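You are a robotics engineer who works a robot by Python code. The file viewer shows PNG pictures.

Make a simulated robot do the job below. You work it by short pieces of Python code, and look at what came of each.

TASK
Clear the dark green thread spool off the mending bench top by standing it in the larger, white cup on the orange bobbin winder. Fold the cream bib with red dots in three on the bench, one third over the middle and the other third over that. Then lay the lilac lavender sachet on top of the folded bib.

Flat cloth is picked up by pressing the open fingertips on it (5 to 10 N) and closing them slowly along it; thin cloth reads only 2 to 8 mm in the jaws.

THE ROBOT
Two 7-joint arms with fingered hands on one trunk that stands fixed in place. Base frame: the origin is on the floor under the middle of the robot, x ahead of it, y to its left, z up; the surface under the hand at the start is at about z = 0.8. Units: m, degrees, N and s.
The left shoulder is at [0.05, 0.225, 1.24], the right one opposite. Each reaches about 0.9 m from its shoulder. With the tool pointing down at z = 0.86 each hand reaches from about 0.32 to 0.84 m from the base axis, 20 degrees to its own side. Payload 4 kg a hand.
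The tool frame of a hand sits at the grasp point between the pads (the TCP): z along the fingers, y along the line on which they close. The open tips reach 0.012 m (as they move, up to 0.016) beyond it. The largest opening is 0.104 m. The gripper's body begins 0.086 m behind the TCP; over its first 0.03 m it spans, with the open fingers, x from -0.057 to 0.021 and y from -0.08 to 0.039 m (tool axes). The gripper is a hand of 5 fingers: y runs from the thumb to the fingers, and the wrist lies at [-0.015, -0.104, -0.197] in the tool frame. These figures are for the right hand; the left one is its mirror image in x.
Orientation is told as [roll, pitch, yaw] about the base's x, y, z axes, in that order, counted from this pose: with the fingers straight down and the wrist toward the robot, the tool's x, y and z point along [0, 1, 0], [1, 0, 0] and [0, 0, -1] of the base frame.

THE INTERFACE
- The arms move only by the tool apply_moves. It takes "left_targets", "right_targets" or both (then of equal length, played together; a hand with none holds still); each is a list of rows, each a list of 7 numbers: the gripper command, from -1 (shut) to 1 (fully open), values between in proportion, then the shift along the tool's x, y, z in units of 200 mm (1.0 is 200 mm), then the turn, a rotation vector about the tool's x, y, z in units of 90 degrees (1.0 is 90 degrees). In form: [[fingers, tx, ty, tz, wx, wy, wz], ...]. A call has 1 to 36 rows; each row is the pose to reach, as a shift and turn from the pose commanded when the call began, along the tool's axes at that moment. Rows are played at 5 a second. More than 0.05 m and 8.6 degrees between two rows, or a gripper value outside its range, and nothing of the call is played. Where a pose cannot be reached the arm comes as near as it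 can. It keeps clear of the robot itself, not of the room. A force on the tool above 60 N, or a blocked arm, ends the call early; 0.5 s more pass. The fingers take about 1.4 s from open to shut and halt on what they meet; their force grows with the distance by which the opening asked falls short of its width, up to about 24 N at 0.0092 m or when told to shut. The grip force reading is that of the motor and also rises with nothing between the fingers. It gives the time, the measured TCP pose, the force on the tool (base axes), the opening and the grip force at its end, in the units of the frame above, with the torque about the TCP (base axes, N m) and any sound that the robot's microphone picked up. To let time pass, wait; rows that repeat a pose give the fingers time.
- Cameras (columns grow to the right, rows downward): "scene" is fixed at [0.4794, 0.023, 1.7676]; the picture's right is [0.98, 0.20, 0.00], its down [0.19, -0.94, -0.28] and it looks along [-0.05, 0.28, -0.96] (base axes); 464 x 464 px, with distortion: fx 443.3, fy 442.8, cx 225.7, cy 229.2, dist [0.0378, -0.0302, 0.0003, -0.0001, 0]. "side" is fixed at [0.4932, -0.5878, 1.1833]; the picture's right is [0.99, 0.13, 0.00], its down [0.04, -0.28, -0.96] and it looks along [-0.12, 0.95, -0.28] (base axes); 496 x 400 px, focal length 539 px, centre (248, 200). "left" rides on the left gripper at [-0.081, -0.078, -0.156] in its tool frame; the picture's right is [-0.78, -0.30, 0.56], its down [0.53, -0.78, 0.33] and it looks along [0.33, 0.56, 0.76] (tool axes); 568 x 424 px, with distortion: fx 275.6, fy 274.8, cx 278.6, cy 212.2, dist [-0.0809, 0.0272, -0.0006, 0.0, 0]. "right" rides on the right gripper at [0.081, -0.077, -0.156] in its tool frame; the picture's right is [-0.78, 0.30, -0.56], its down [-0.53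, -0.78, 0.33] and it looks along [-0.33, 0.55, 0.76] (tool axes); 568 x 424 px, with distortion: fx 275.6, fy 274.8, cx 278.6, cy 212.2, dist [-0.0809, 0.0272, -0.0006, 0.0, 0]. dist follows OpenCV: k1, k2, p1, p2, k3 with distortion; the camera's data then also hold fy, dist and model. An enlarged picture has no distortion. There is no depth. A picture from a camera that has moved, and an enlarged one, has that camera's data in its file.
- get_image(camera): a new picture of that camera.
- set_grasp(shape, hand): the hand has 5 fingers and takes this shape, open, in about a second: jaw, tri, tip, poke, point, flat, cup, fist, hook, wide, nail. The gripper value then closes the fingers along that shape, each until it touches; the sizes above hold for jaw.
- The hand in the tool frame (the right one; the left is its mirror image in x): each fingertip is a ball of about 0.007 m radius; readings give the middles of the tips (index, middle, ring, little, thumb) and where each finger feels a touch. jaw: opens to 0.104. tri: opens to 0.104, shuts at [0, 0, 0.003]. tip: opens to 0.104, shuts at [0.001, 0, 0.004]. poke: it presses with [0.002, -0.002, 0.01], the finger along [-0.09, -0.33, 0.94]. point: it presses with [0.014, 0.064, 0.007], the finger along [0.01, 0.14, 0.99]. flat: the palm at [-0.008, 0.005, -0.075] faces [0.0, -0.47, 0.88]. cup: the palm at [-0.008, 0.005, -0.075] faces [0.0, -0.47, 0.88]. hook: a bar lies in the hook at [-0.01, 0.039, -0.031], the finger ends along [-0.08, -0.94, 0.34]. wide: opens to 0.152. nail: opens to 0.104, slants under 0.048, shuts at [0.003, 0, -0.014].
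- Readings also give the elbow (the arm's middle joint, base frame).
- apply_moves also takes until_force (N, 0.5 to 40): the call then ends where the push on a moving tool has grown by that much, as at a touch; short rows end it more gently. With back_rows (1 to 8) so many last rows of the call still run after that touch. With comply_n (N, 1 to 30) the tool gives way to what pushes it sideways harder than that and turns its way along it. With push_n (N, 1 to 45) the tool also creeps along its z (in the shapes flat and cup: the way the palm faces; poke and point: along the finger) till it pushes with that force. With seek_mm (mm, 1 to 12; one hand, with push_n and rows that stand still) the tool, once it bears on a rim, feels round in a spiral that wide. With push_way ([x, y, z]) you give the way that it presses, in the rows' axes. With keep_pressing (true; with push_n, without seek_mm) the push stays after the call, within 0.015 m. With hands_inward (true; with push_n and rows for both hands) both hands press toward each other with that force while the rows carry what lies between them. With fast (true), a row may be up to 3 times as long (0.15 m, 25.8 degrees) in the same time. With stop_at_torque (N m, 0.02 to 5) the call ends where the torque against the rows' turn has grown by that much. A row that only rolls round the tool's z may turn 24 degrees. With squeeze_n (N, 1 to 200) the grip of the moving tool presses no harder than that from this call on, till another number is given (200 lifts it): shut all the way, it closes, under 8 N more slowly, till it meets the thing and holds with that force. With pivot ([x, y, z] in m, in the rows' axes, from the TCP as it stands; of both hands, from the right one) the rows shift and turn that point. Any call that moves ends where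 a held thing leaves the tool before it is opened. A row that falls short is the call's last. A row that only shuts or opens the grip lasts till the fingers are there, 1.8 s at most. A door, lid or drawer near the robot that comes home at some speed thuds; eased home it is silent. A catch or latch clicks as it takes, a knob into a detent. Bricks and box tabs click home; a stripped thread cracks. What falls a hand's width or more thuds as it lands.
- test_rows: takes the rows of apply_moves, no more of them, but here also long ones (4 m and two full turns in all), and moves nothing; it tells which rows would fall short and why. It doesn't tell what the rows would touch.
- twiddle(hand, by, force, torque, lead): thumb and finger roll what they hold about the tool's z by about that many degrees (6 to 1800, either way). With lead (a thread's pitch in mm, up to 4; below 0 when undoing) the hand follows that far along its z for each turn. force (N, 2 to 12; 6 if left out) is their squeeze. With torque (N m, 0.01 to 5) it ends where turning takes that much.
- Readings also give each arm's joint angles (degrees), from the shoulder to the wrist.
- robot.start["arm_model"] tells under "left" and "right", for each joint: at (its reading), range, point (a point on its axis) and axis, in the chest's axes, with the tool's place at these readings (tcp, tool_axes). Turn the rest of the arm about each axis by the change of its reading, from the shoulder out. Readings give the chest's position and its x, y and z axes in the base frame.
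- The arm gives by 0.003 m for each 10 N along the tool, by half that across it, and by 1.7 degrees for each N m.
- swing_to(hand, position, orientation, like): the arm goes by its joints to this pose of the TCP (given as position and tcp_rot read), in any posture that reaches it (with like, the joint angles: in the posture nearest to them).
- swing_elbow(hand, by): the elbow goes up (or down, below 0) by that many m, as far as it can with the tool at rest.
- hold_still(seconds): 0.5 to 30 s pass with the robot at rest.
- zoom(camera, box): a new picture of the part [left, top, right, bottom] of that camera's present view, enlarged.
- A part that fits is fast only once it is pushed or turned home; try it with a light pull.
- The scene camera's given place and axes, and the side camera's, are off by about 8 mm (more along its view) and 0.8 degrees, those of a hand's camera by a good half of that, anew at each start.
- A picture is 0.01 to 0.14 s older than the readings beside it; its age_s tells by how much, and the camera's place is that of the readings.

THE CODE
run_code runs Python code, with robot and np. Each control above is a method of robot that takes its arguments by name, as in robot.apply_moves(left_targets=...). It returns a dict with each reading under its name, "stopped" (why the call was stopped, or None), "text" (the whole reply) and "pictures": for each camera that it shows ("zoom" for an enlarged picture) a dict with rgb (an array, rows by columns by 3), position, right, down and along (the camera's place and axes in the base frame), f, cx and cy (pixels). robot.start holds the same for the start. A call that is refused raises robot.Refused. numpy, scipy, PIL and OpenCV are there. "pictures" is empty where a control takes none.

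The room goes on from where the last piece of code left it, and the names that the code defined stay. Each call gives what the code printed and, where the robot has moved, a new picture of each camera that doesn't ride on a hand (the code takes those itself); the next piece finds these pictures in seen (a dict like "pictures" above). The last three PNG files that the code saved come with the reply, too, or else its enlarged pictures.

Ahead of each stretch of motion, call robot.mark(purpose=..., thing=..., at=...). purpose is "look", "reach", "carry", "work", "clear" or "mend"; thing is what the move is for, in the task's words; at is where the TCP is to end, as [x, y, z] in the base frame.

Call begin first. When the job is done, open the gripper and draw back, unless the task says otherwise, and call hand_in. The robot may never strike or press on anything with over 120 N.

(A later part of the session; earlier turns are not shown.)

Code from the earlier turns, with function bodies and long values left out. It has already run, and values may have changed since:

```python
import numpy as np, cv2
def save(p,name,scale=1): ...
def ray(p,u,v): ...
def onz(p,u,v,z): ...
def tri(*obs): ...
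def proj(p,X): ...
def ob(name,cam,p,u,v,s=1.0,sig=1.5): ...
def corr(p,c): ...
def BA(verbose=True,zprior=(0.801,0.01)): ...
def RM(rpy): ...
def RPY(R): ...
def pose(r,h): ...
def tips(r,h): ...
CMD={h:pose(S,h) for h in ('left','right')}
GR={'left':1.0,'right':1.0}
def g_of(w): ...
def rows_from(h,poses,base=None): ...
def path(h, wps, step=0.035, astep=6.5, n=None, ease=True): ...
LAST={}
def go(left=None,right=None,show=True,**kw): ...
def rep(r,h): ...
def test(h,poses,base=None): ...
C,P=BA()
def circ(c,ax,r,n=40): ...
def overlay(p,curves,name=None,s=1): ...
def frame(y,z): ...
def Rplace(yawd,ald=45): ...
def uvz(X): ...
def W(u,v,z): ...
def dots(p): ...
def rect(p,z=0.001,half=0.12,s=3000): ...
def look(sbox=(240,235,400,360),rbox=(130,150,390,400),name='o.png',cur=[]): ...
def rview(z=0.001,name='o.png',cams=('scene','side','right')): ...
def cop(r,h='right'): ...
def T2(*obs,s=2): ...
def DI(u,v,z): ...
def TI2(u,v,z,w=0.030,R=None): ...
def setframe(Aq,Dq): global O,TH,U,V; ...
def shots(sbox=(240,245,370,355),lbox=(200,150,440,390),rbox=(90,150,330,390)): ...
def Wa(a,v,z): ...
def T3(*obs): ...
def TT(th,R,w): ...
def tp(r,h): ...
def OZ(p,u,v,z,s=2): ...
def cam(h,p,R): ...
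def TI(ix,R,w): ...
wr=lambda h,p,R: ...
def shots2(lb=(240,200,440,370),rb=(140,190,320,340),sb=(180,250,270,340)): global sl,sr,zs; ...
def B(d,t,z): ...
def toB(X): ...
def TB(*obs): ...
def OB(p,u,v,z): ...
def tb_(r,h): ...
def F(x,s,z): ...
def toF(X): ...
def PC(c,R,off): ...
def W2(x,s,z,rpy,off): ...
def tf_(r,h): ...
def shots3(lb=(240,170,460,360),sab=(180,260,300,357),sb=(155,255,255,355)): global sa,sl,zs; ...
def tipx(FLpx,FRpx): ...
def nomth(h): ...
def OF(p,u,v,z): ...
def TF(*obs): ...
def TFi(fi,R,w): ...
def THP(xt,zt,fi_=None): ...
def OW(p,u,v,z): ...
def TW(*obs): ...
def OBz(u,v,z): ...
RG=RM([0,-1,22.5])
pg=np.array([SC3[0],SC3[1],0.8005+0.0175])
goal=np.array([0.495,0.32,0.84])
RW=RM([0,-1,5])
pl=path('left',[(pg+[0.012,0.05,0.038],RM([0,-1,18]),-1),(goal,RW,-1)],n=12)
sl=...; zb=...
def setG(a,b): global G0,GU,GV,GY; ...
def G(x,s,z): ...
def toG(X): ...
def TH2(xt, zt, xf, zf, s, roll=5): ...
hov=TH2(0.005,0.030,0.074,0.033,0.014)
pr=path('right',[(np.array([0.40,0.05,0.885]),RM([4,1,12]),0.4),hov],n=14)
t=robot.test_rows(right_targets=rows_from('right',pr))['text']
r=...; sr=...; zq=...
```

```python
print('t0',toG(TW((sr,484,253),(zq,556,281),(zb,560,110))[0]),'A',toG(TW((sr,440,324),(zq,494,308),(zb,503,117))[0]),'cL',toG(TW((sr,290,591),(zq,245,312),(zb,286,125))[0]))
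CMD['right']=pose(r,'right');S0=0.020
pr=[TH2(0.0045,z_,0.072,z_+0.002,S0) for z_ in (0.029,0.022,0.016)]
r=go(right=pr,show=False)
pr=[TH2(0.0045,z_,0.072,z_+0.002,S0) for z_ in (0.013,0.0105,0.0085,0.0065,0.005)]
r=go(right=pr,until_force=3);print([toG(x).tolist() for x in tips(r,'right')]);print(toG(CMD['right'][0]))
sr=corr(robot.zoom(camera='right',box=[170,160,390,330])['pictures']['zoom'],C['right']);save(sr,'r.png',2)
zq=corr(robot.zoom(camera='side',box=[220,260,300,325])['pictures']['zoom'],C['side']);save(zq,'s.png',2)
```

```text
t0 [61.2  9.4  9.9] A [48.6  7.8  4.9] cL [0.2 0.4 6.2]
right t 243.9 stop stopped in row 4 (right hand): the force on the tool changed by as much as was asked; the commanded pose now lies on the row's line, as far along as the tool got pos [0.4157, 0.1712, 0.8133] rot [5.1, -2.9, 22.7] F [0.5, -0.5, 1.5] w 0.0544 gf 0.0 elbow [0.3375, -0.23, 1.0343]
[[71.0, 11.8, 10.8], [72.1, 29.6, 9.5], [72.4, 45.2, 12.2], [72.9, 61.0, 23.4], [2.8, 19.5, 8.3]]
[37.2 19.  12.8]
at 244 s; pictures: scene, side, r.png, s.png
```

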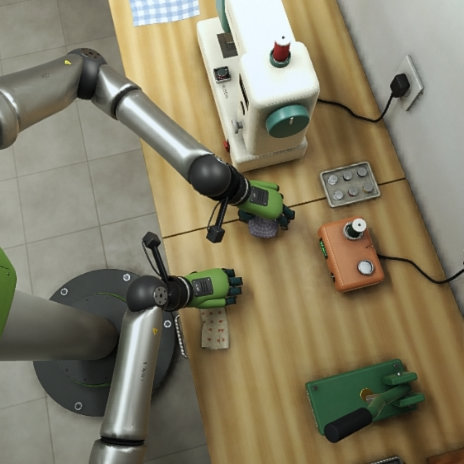

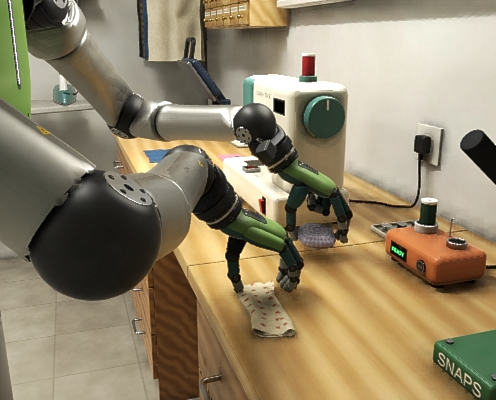

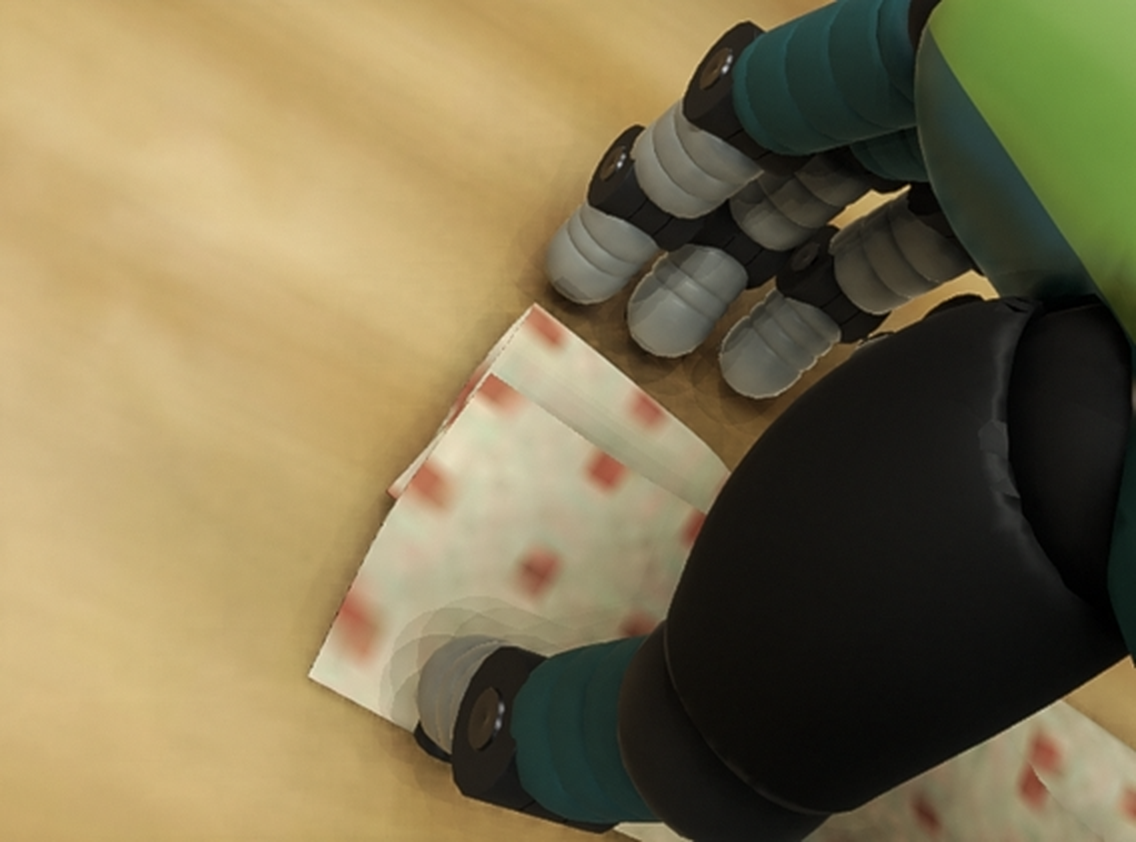

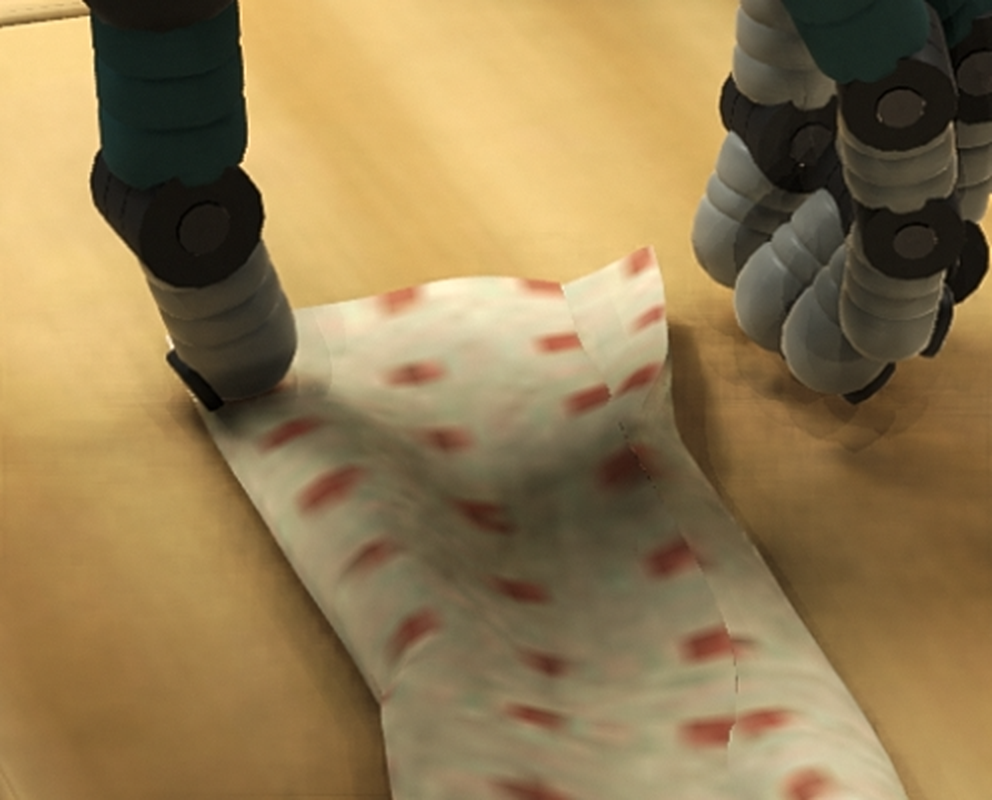

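```python
XT=0.0032;ZT=0.0078;S0=0.019
pr=[TH2(XT,ZT,a,b,S0) for a,b in [(0.0685,0.0105),(0.0655,0.012),(0.0625,0.0135),(0.0595,0.015),(0.0565,0.0155)]]
robot.mark(purpose='mend',thing='cream bib with red dots',at=list(map(float,pr[-1][0])))
r=go(right=pr);print([toG(x).tolist() for x in tips(r,'right')])
sr=corr(robot.zoom(camera='right',box=[170,160,390,330])['pictures']['zoom'],C['right']);save(sr,'r.png',2)
zq=corr(robot.zoom(camera='side',box=[220,260,300,325])['pictures']['zoom'],C['side']);save(zq,'s.png',2)
```

```text
right t 245.4 stop None pos [0.4087, 0.1681, 0.8156] rot [5.1, -9.8, 22.3] F [0.8, 0.2, -0.6] w 0.0308 gf 2.5 elbow [0.3244, -0.2395, 1.0271]
[[50.4, 12.2, 15.4], [53.5, 30.7, 15.3], [50.3, 46.1, 16.4], [50.6, 62.7, 26.8], [12.6, 17.9, 10.2]]
at 246 s; pictures: scene, side, r.png, s.png
```

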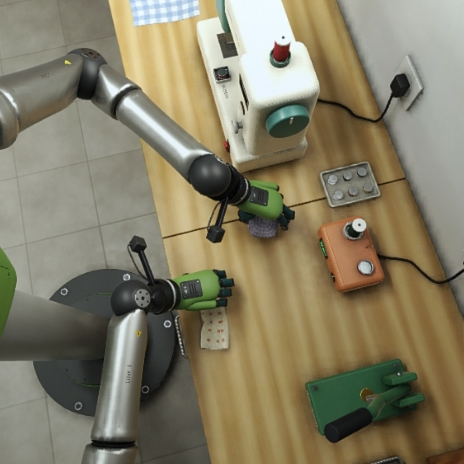

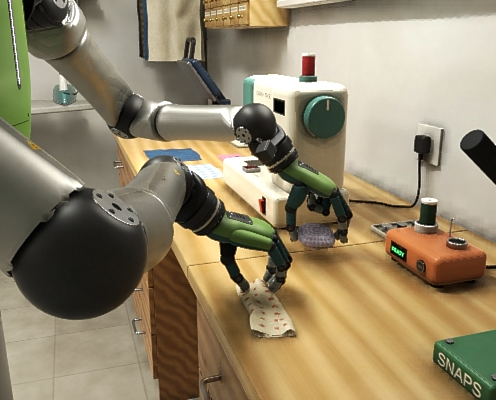

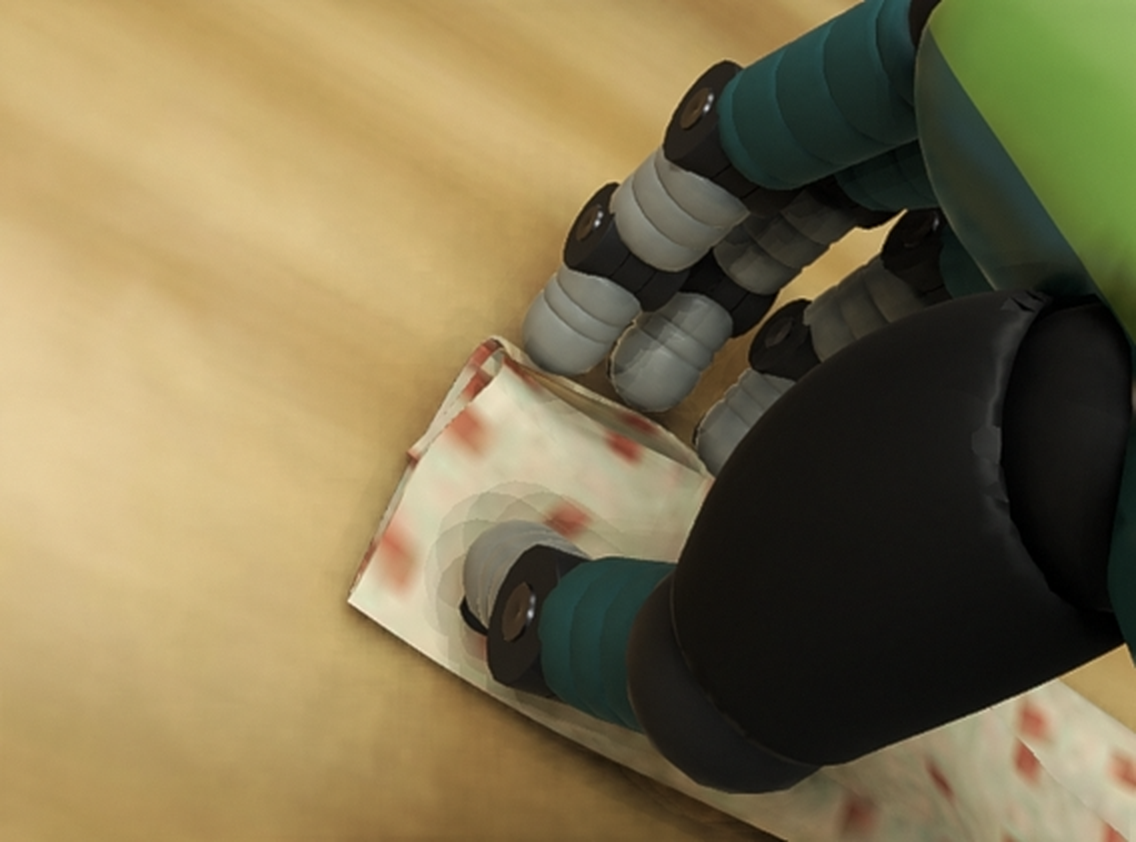

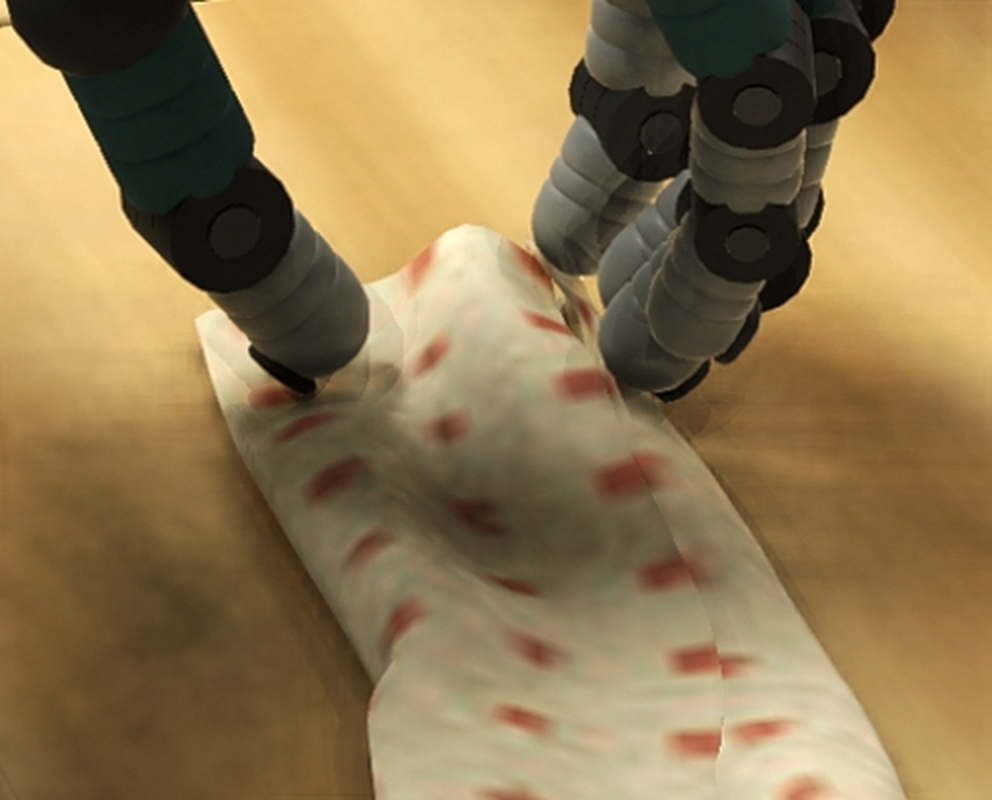

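```python
zr=corr(robot.zoom(camera='right',box=[225,215,315,290])['pictures']['zoom'],C['right']);save(zr,'r.png',2)
zq2=corr(robot.zoom(camera='side',box=[238,268,286,307])['pictures']['zoom'],C['side']);save(zq2,'s.png',2)
def OG(p,u,v,z): return toG(OW(p,u,v,z))
print('cL',OG(sr,348,601,0.004),'f1',[OG(sr,408,455,z) for z in (0.003,0.01)],'rim',[OG(sr,497,337,z) for z in (0.004,0.008,0.012)])
print('A',toG(TW((sr,505,360),(zq,543,262))[0]))
```

```text
cL [5.4 1.9 4. ] f1 [array([30.3,  3.2,  3. ]), array([25.7,  1.1, 10. ])] rim [array([57.1, 10.2,  4. ]), array([53.8,  8.8,  8. ]), array([50.4,  7.4, 12. ])]
A [47.  10.2 10.3]
at 246 s; pictures: r.png, s.png
```

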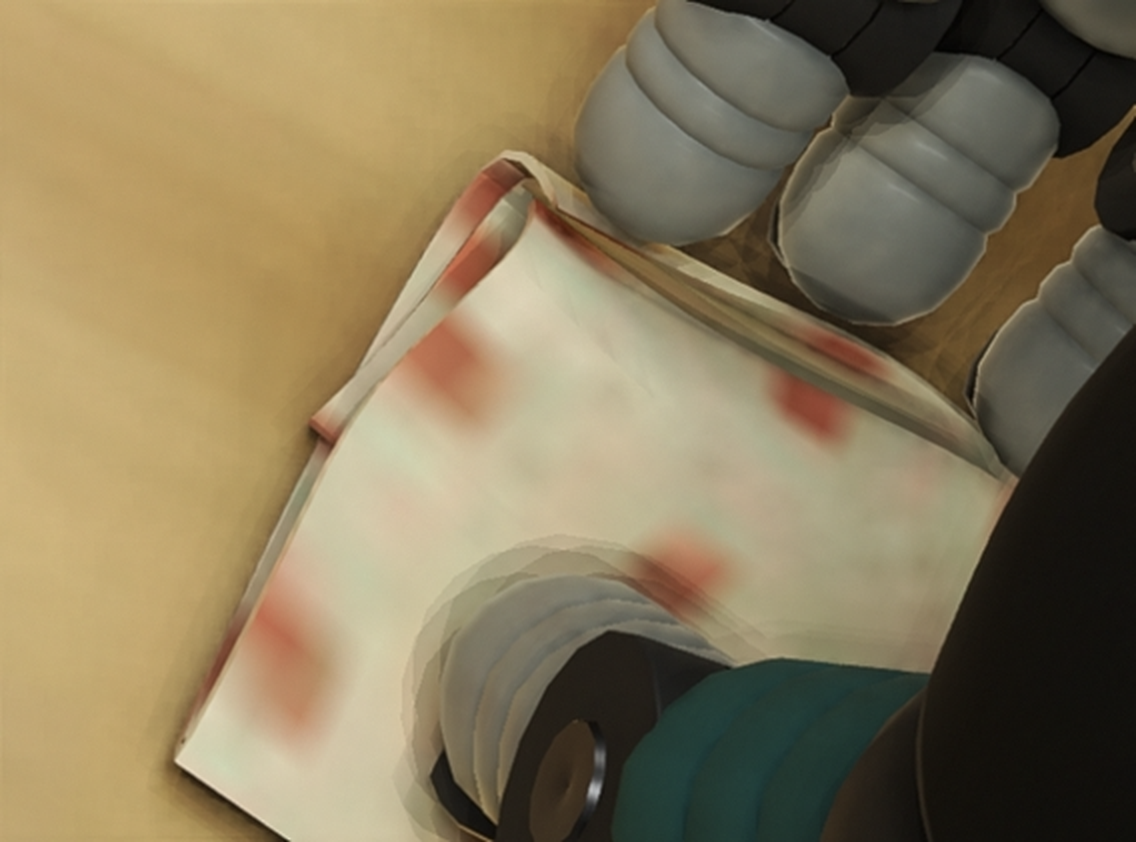

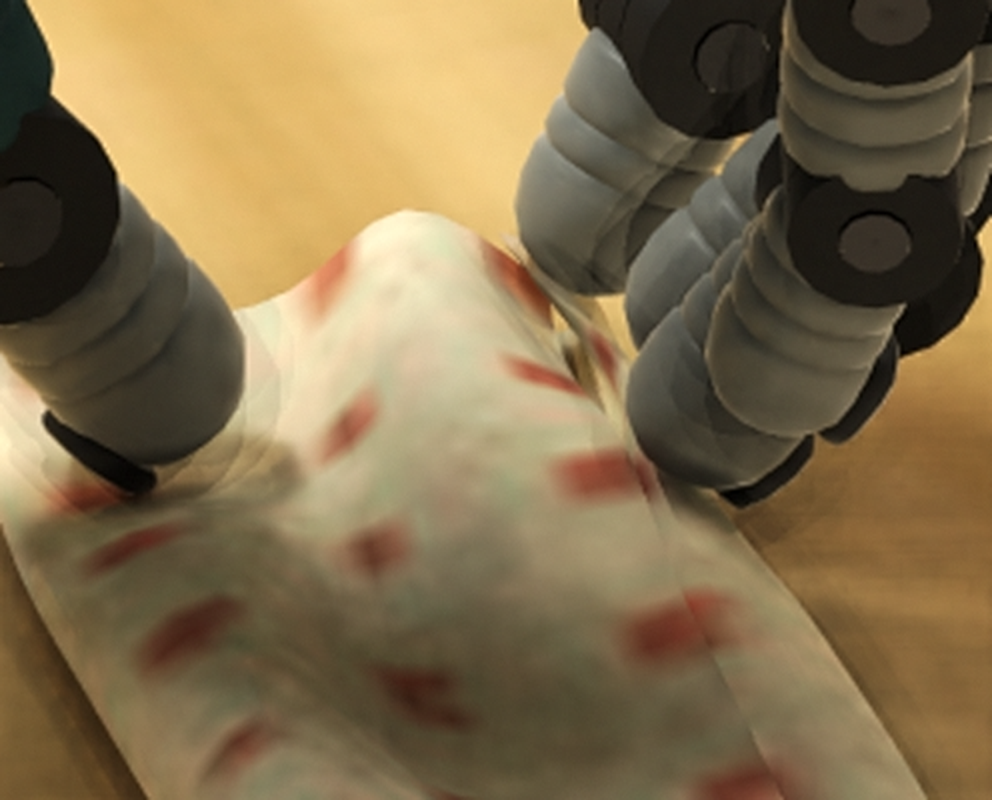

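```python
CMD['right']=pose(r,'right')
seq=[(0.007,0.0085,0.058,0.0150),(0.005,0.0085,0.065,0.016),(0.004,0.011,0.071,0.018),(0.000,0.018,0.073,0.022),(-0.007,0.020,0.072,0.025),(-0.011,0.019,0.068,0.026)]
pr=[TH2(*q,0.022) for q in seq]
robot.mark(purpose='mend',thing='cream bib with red dots',at=list(map(float,pr[-1][0])))
r=go(right=pr);print([toG(x).tolist() for x in tips(r,'right')])
def sh4(rb=(170,160,390,330),sb=(215,255,315,345)):
    global sr,zq
    sr=corr(robot.zoom(camera='right',box=list(rb))['pictures']['zoom'],C['right']);save(sr,'r.png',2)
    zq=corr(robot.zoom(camera='side',box=list(sb))['pictures']['zoom'],C['side']);save(zq,'s.png',2)
sh4()
```

```text
right t 247.4 stop None pos [0.4096, 0.1634, 0.8268] rot [5.2, -6.3, 22.2] F [0.1, 0.2, 0.2] w 0.0647 gf 0.0 elbow [0.3318, -0.2413, 1.0314]
[[69.0, 17.7, 27.7], [67.5, 34.6, 25.7], [69.1, 51.4, 28.5], [69.3, 68.0, 38.5], [-12.1, 23.3, 18.9]]
at 247 s; pictures: scene, side, r.png, s.png
```

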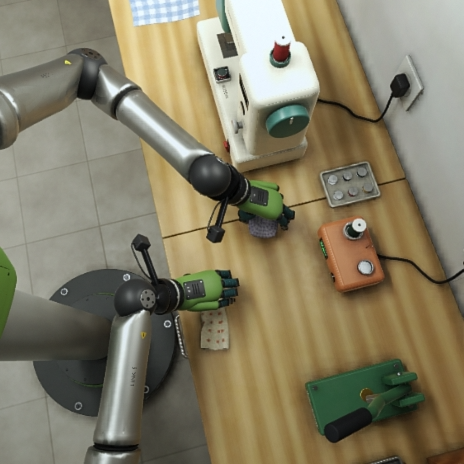

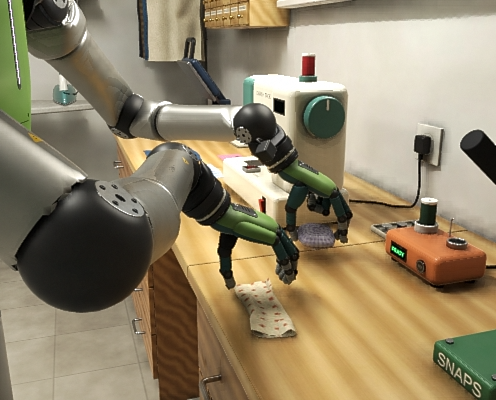

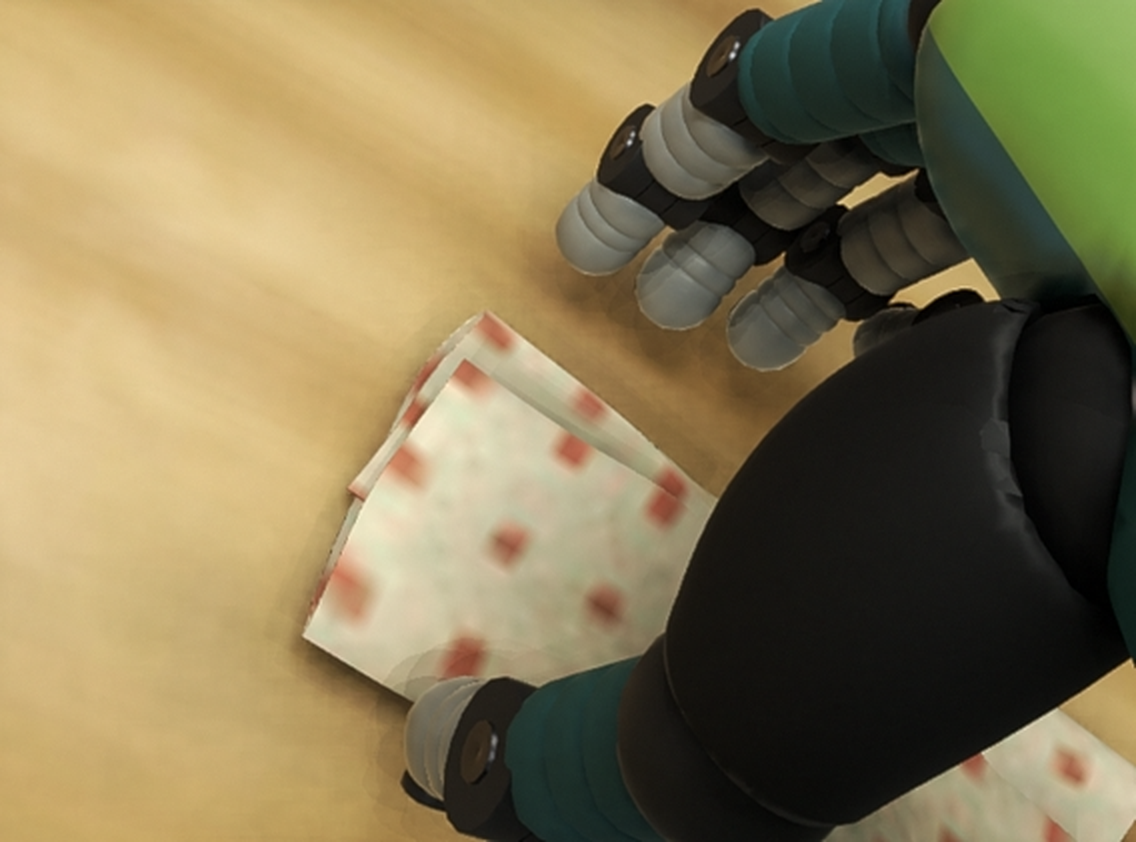

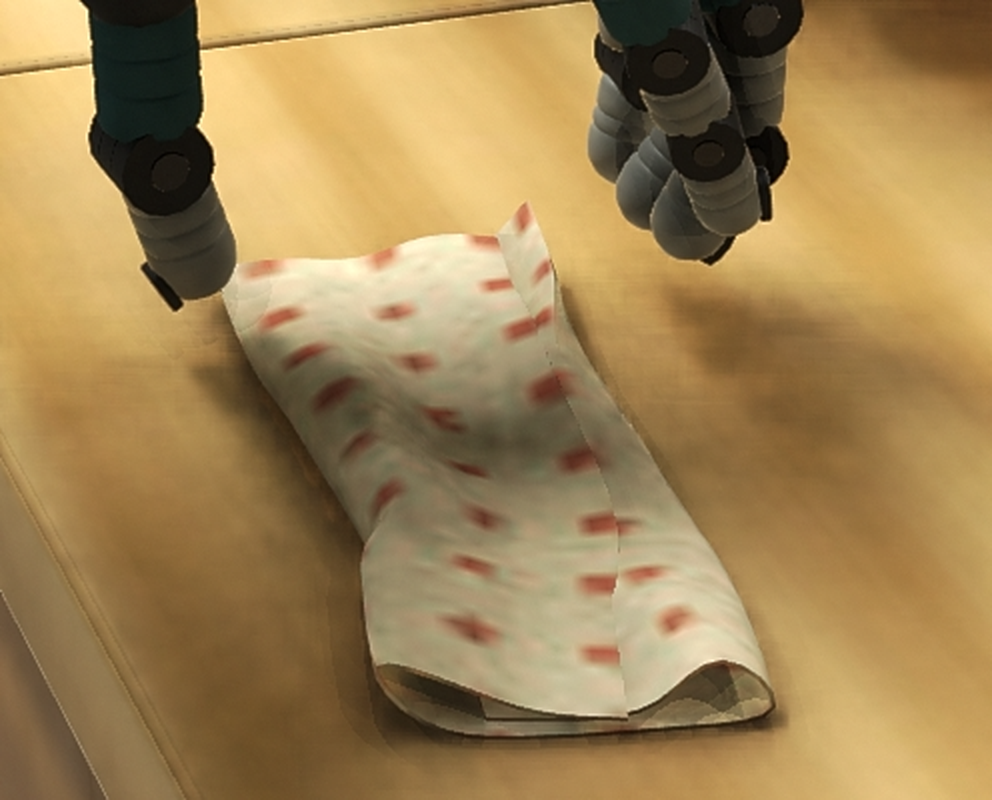

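```python
print('rim',toG(TW((sr,487,310),(zq,527,202))[0]),'A',toG(TW((sr,465,359),(zq,498,235))[0]))
print('rimdot2',toG(TW((sr,588,404),(zq,543,270))[0]),'rimdot3',toG(TW((sr,672,482),(zq,544,318))[0]))
print('dots a',toG(TW((sr,572,450),(zq,496,285))[0]),toG(TW((sr,664,508),(zq,520,328))[0]))
print('dots b',toG(TW((sr,404,463),(zq,383,257))[0]),toG(TW((sr,508,544),(zq,394,312))[0]),toG(TW((sr,604,604),(zq,416,362))[0]))
print('dots c',toG(TW((sr,348,590),(zq,260,268))[0]),toG(TW((sr,462,657),(zq,279,318))[0]))
print('cL',OG(sr,304,634,0.004),'f1',OG(sr,348,489,0.002))
zr=corr(robot.zoom(camera='right',box=[215,210,305,295])['pictures']['zoom'],C['right']);save(zr,'r.png',2)
```

```text
rim [55.5  9.5 15.7] A [49.6 10.6 10.2]
rimdot2 [51.5 31.7 13.2] rimdot3 [46.1 49.7 13.4]
dots a [43.1 32.  11.6] [41.9 50.1 12.2]
dots b [29.5  8.1  7.2] [26.  28.2  6.6] [24.7 46.7  6.3]
dots c [7.6 7.  7.1] [ 6.3 26.4  6.9]
cL [2.8 4.6 4. ] f1 [26.4  3.2  2. ]
at 247 s; pictures: r.png
```

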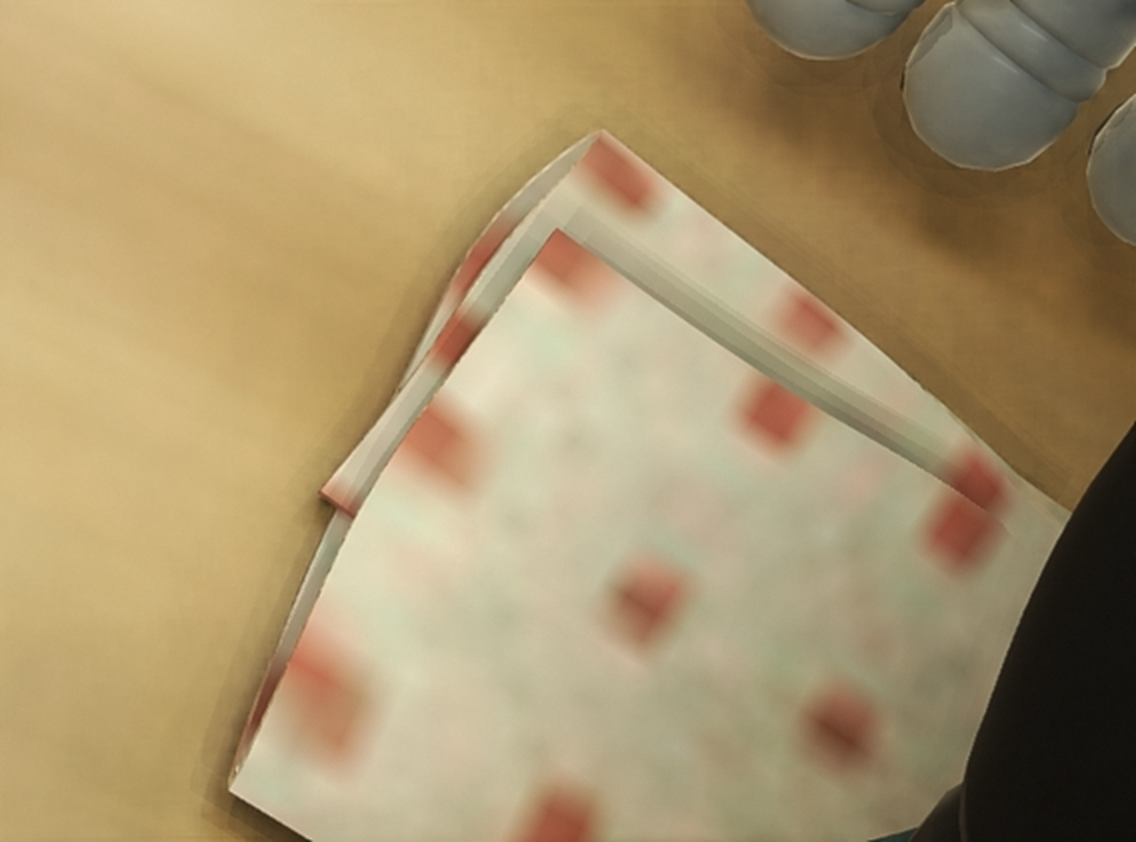

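```python
def TH3(xt,zt,xf,zf,sf,yo=0,roll=6):
    dx=(xf-xt)/np.cos(np.radians(yo));dz_=zt-zf-0.0015;w_=np.hypot(dx,dz_)-0.014
    R=RM([roll,np.degrees(np.arctan2(dz_,dx)),GY+yo]);return (G(xf,sf,zf)-R@np.array([-0.0025,w_/2+0.007,0.004]),R,g_of(w_))
seq=[(-0.009,0.016,0.067,0.022,-4),(-0.006,0.012,0.065,0.017,-8),(-0.0045,0.0105,0.062,0.015,-10),(-0.0045,0.0105,0.058,0.0155,-10),(-0.0045,0.0105,0.0545,0.0155,-10),(-0.0045,0.0105,0.052,0.014,-10),(-0.0045,0.011,0.050,0.012,-10),(-0.0045,0.012,0.0495,0.0105,-10)]
pr=[TH3(a,b,c,d,0.024,e) for a,b,c,d,e in seq]
robot.mark(purpose='mend',thing='cream bib with red dots',at=list(map(float,pr[-1][0])))
r=go(right=pr);print([toG(x).tolist() for x in tips(r,'right')]);sh4()
```

```text
right t 249.4 stop None pos [0.4022, 0.1665, 0.8158] rot [6.2, -0.3, 12.3] F [1.0, 0.2, -0.2] w 0.0406 gf 0.0 elbow [0.3231, -0.22, 1.019]
[[50.8, 16.1, 11.6], [47.4, 32.6, 10.4], [46.1, 50.4, 11.8], [45.0, 66.5, 22.9], [-4.5, 12.7, 12.3]]
at 249 s; pictures: scene, side, r.png, s.png
```

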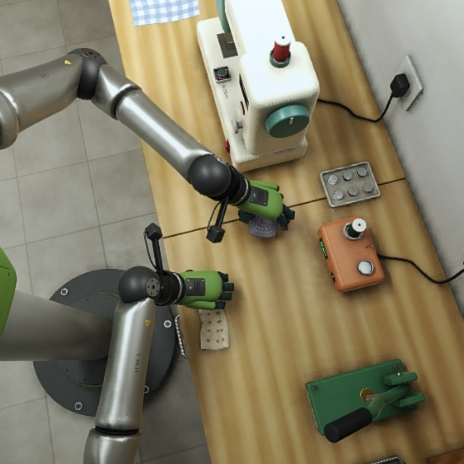

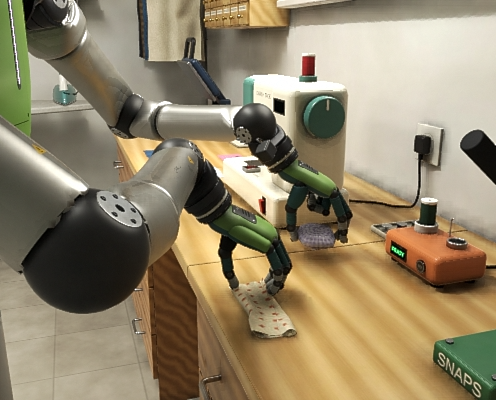

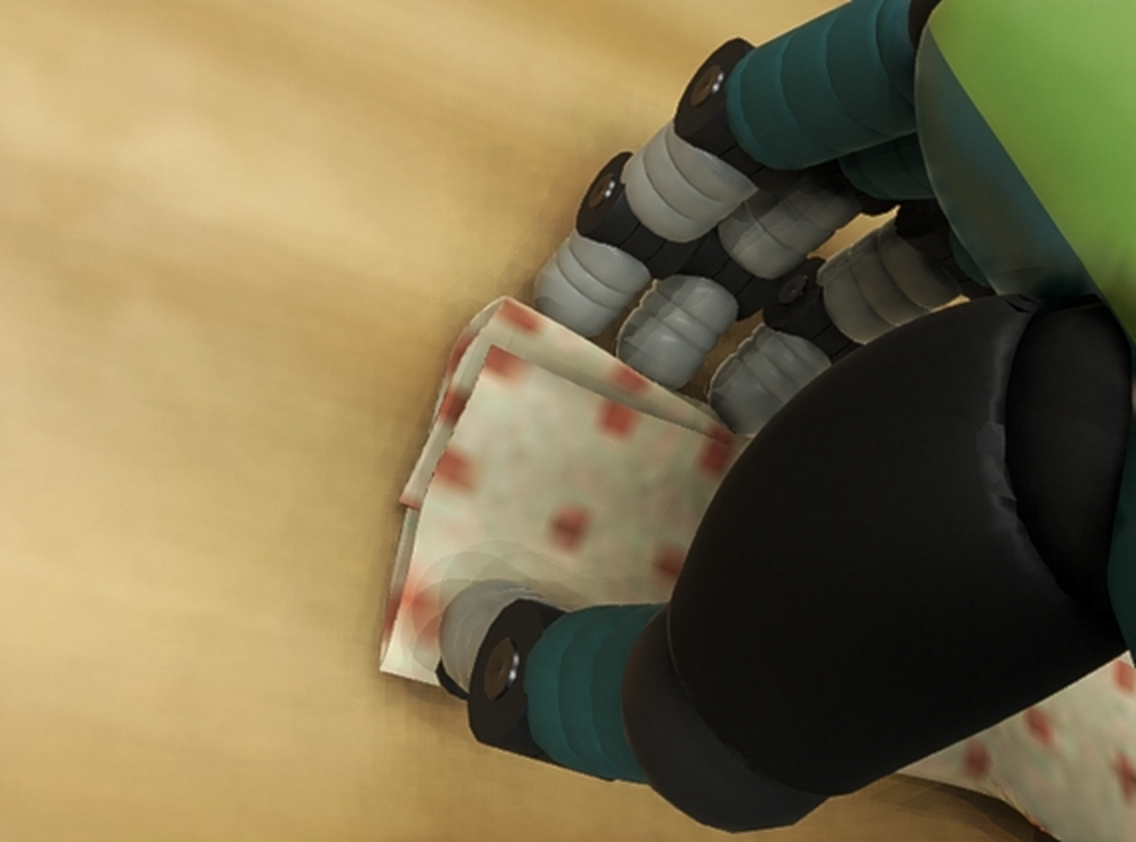

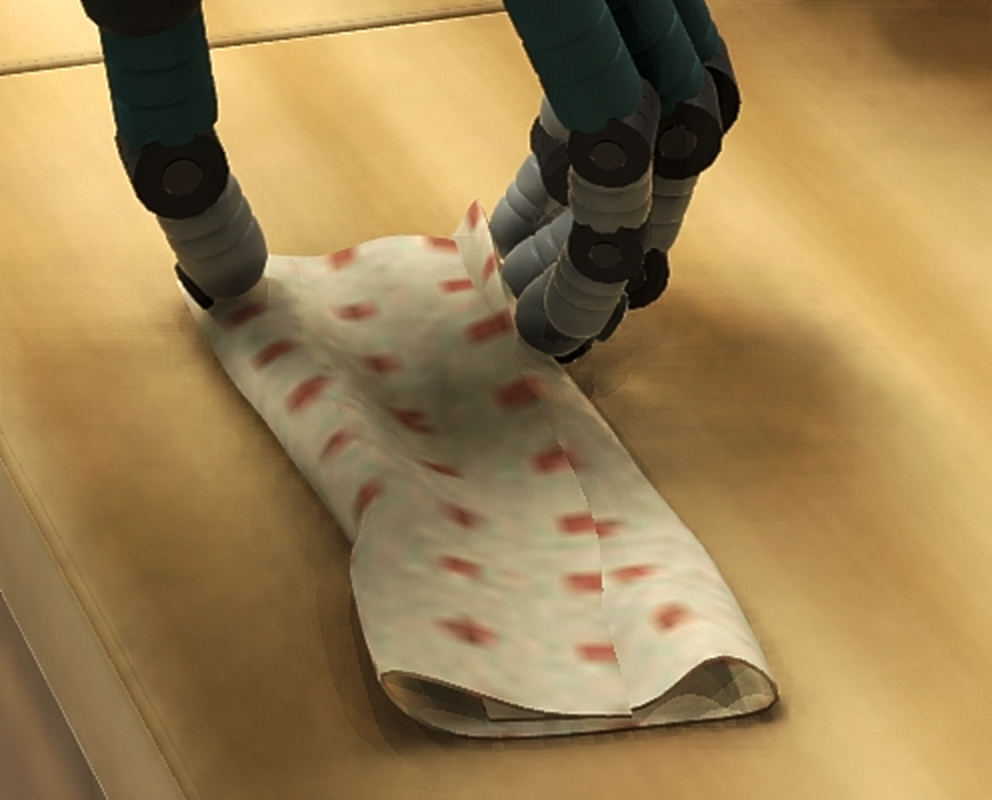

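```python
print(CMD,GR)
z1=robot.zoom(camera='scene',box=[165,265,260,360])
z2=robot.zoom(camera='side',box=[170,130,330,260])
z3=robot.get_image(camera='right')
from PIL import Image
Image.fromarray(z1['pictures']['zoom']['rgb']).save('a1.png')
Image.fromarray(z2['pictures']['zoom']['rgb']).save('a2.png')
Image.fromarray(z3['pictures']['right']['rgb']).resize((1136,848),Image.LANCZOS).save('a3.png')
print(z3['text'][:3000])
```

```text
{'left': (array([0.495, 0.32 , 0.84 ]), array([[-0.0872,  0.996 ,  0.0174],
       [ 0.9962,  0.0871,  0.0015],
       [-0.    ,  0.0175, -0.9998]])), 'right': (array([0.4017, 0.1674, 0.8152]), array([[-0.2142,  0.9765, -0.0225],
       [ 0.9712,  0.2153,  0.1021],
       [ 0.1045,  0.    , -0.9945]]))} {'left': np.float64(-1.0), 'right': -0.214749287657111}
taken
at 249 s; pictures: a1.png, a2.png, a3.png
```

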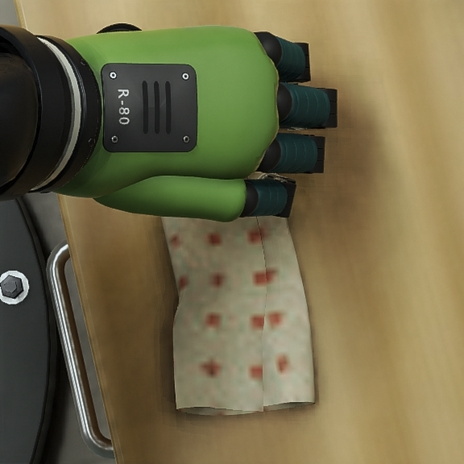

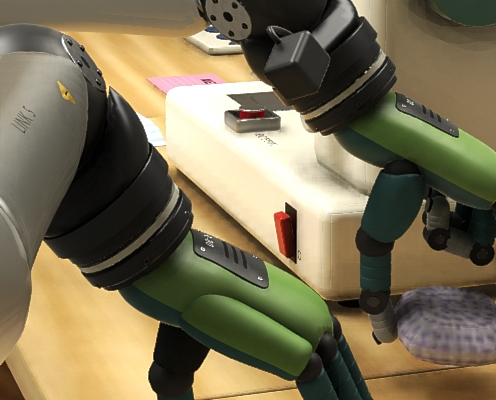

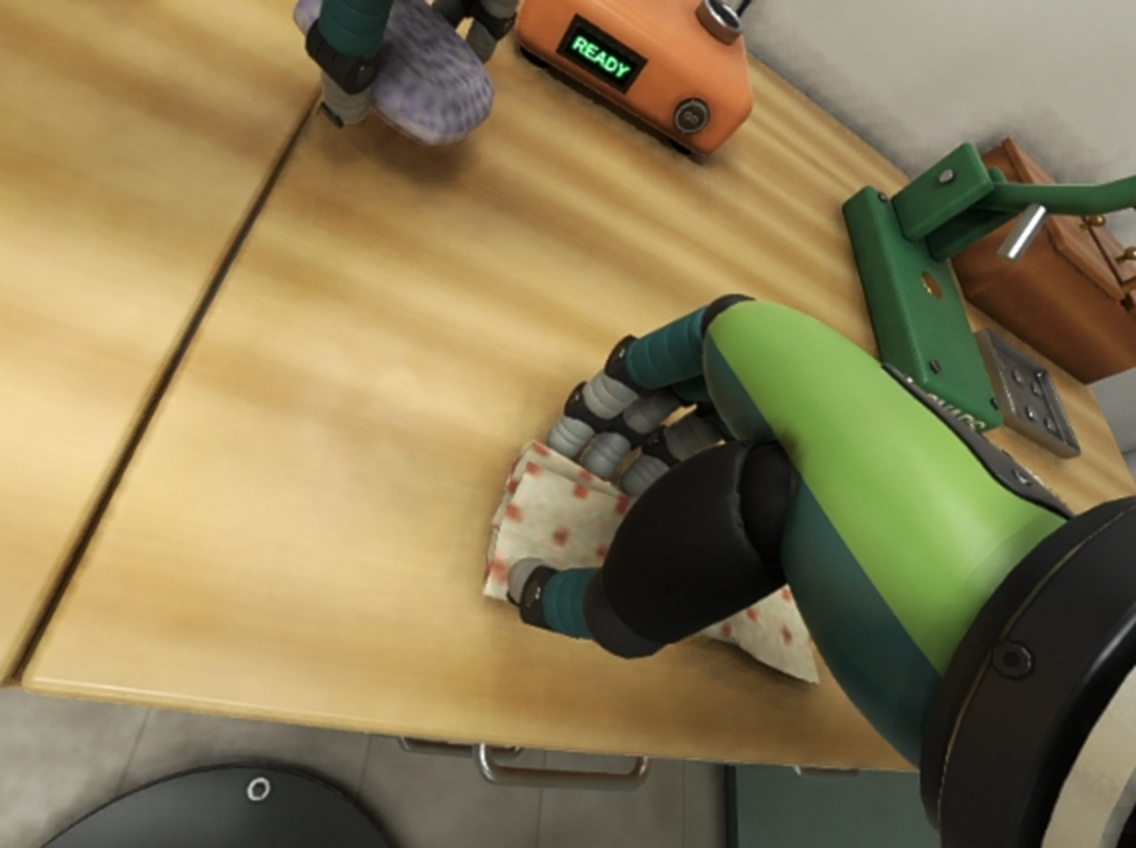

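```python
sh4()
zl=corr(robot.get_image(camera='left')['pictures']['left'],C['left']) if False else robot.get_image(camera='left')['pictures']['left']
save(zl,'l.png',2)
r=LAST['r'];print([toG(t) for t in tips(r,'right')],GY,G0)
```

```text
[array([50.8, 16.1, 11.6]), array([47.4, 32.6, 10.4]), array([46.1, 50.4, 11.8]), array([45. , 66.5, 22.9]), array([-4.5, 12.7, 12.3])] 22.435730342714265 [0.374  0.1746 0.8005]
at 249 s; pictures: r.png, s.png, l.png
```

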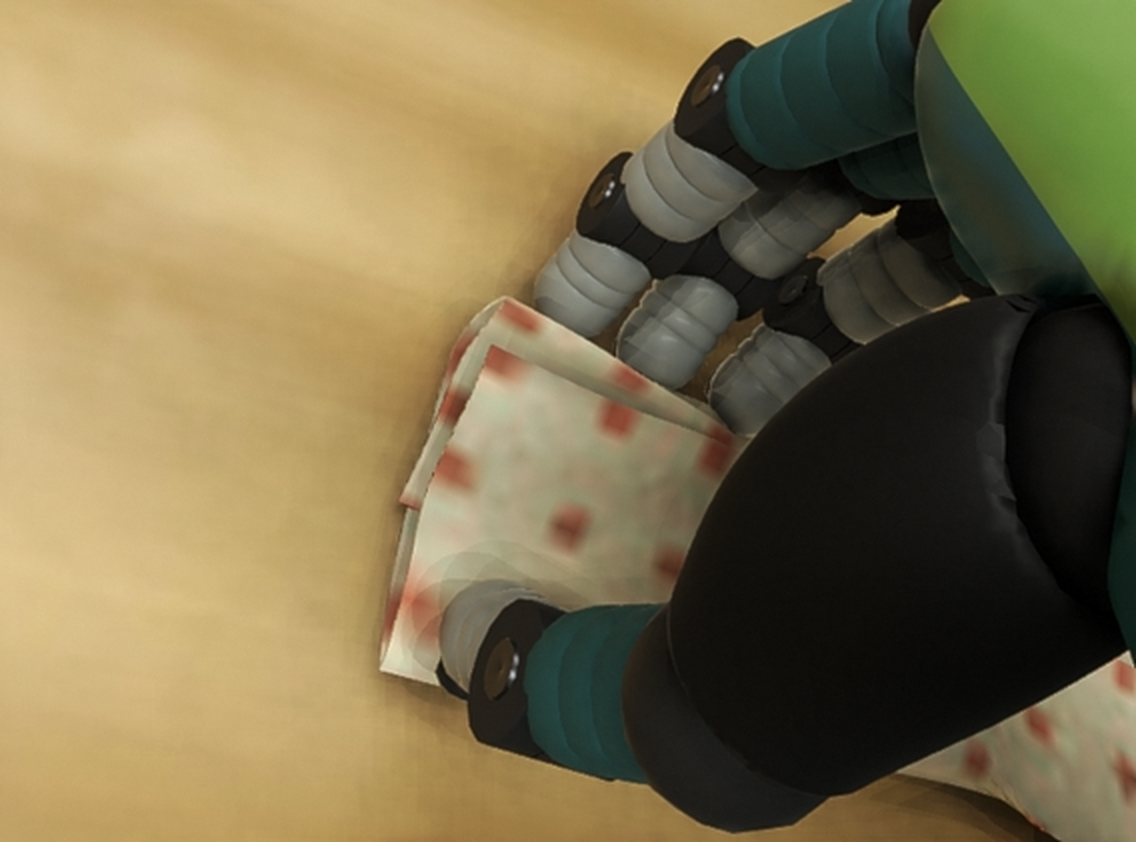

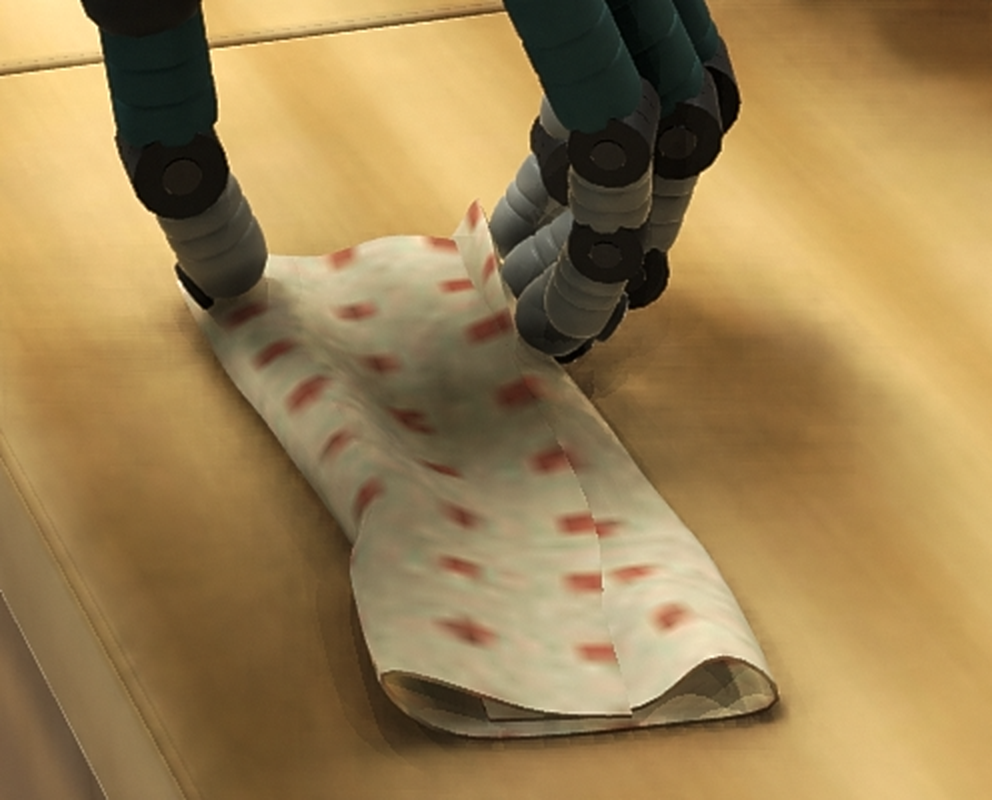

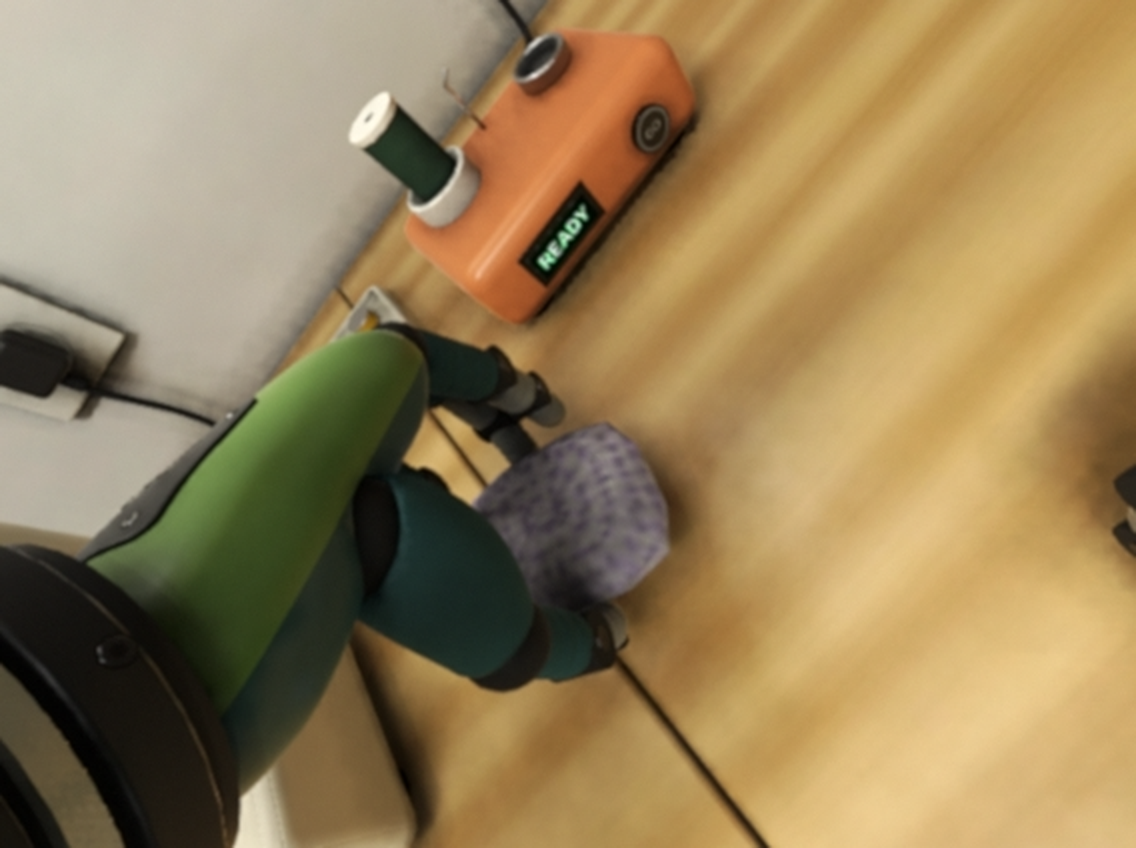

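```python
for nm,a,b in [('apex',(505,297),(475,200)),('topcorner',(490,346),(453,238)),('near',(381,668),(180,280))]:
    X,e=TW((sr,*a),(zq,*b));print(nm,toG(X),e)
for z in (0.002,0.005):
    print(z,'inner',toG(OW(sr,402,500,z)),'near',toG(OW(sr,381,668,z)),'row8',toG(OW(sr,452,352,z)))
for nm,u,v,z in [('D',631,713,0.004),('farR',777,690,0.006),('nearR',380,676,0.010),('innerR',487,718,0.002),('bottomnear',430,731,0.001),('bottomfar',760,712,0.001)]:
    print(nm,toG(OW(zq,u,v,z)))
zz=corr(robot.zoom(camera='right',box=[200,175,305,305])['pictures']['zoom'],C['right']);save(zz,'z.png',2)
zs=corr(robot.zoom(camera='side',box=[225,268,291,321])['pictures']['zoom'],C['side']);save(zs,'zs.png',2)
```

```text
apex [45.9  6.3 14.7] [0.0009, 0.0009]
topcorner [41.1  7.9  8.4] [0.0005, 0.0005]
near [-7.2  3.2  3.9] [0.0007, 0.0007]
0.002 inner [17.1  1.9  2. ] near [-6.  4.  2.] row8 [41.8  4.6  2. ]
0.005 inner [16.1  0.9  5. ] near [-6.7  3.   5. ] row8 [40.3  3.5  5. ]
D [ 23.8 160.    4. ]
farR [ 45.6 162.5   6. ]
nearR [-11.9 150.5  10. ]
innerR [  3.9 152.8   2. ]
bottomnear [ -4.8 152.6   1. ]
bottomfar [ 44.  159.8   1. ]
at 249 s; pictures: z.png, zs.png
```

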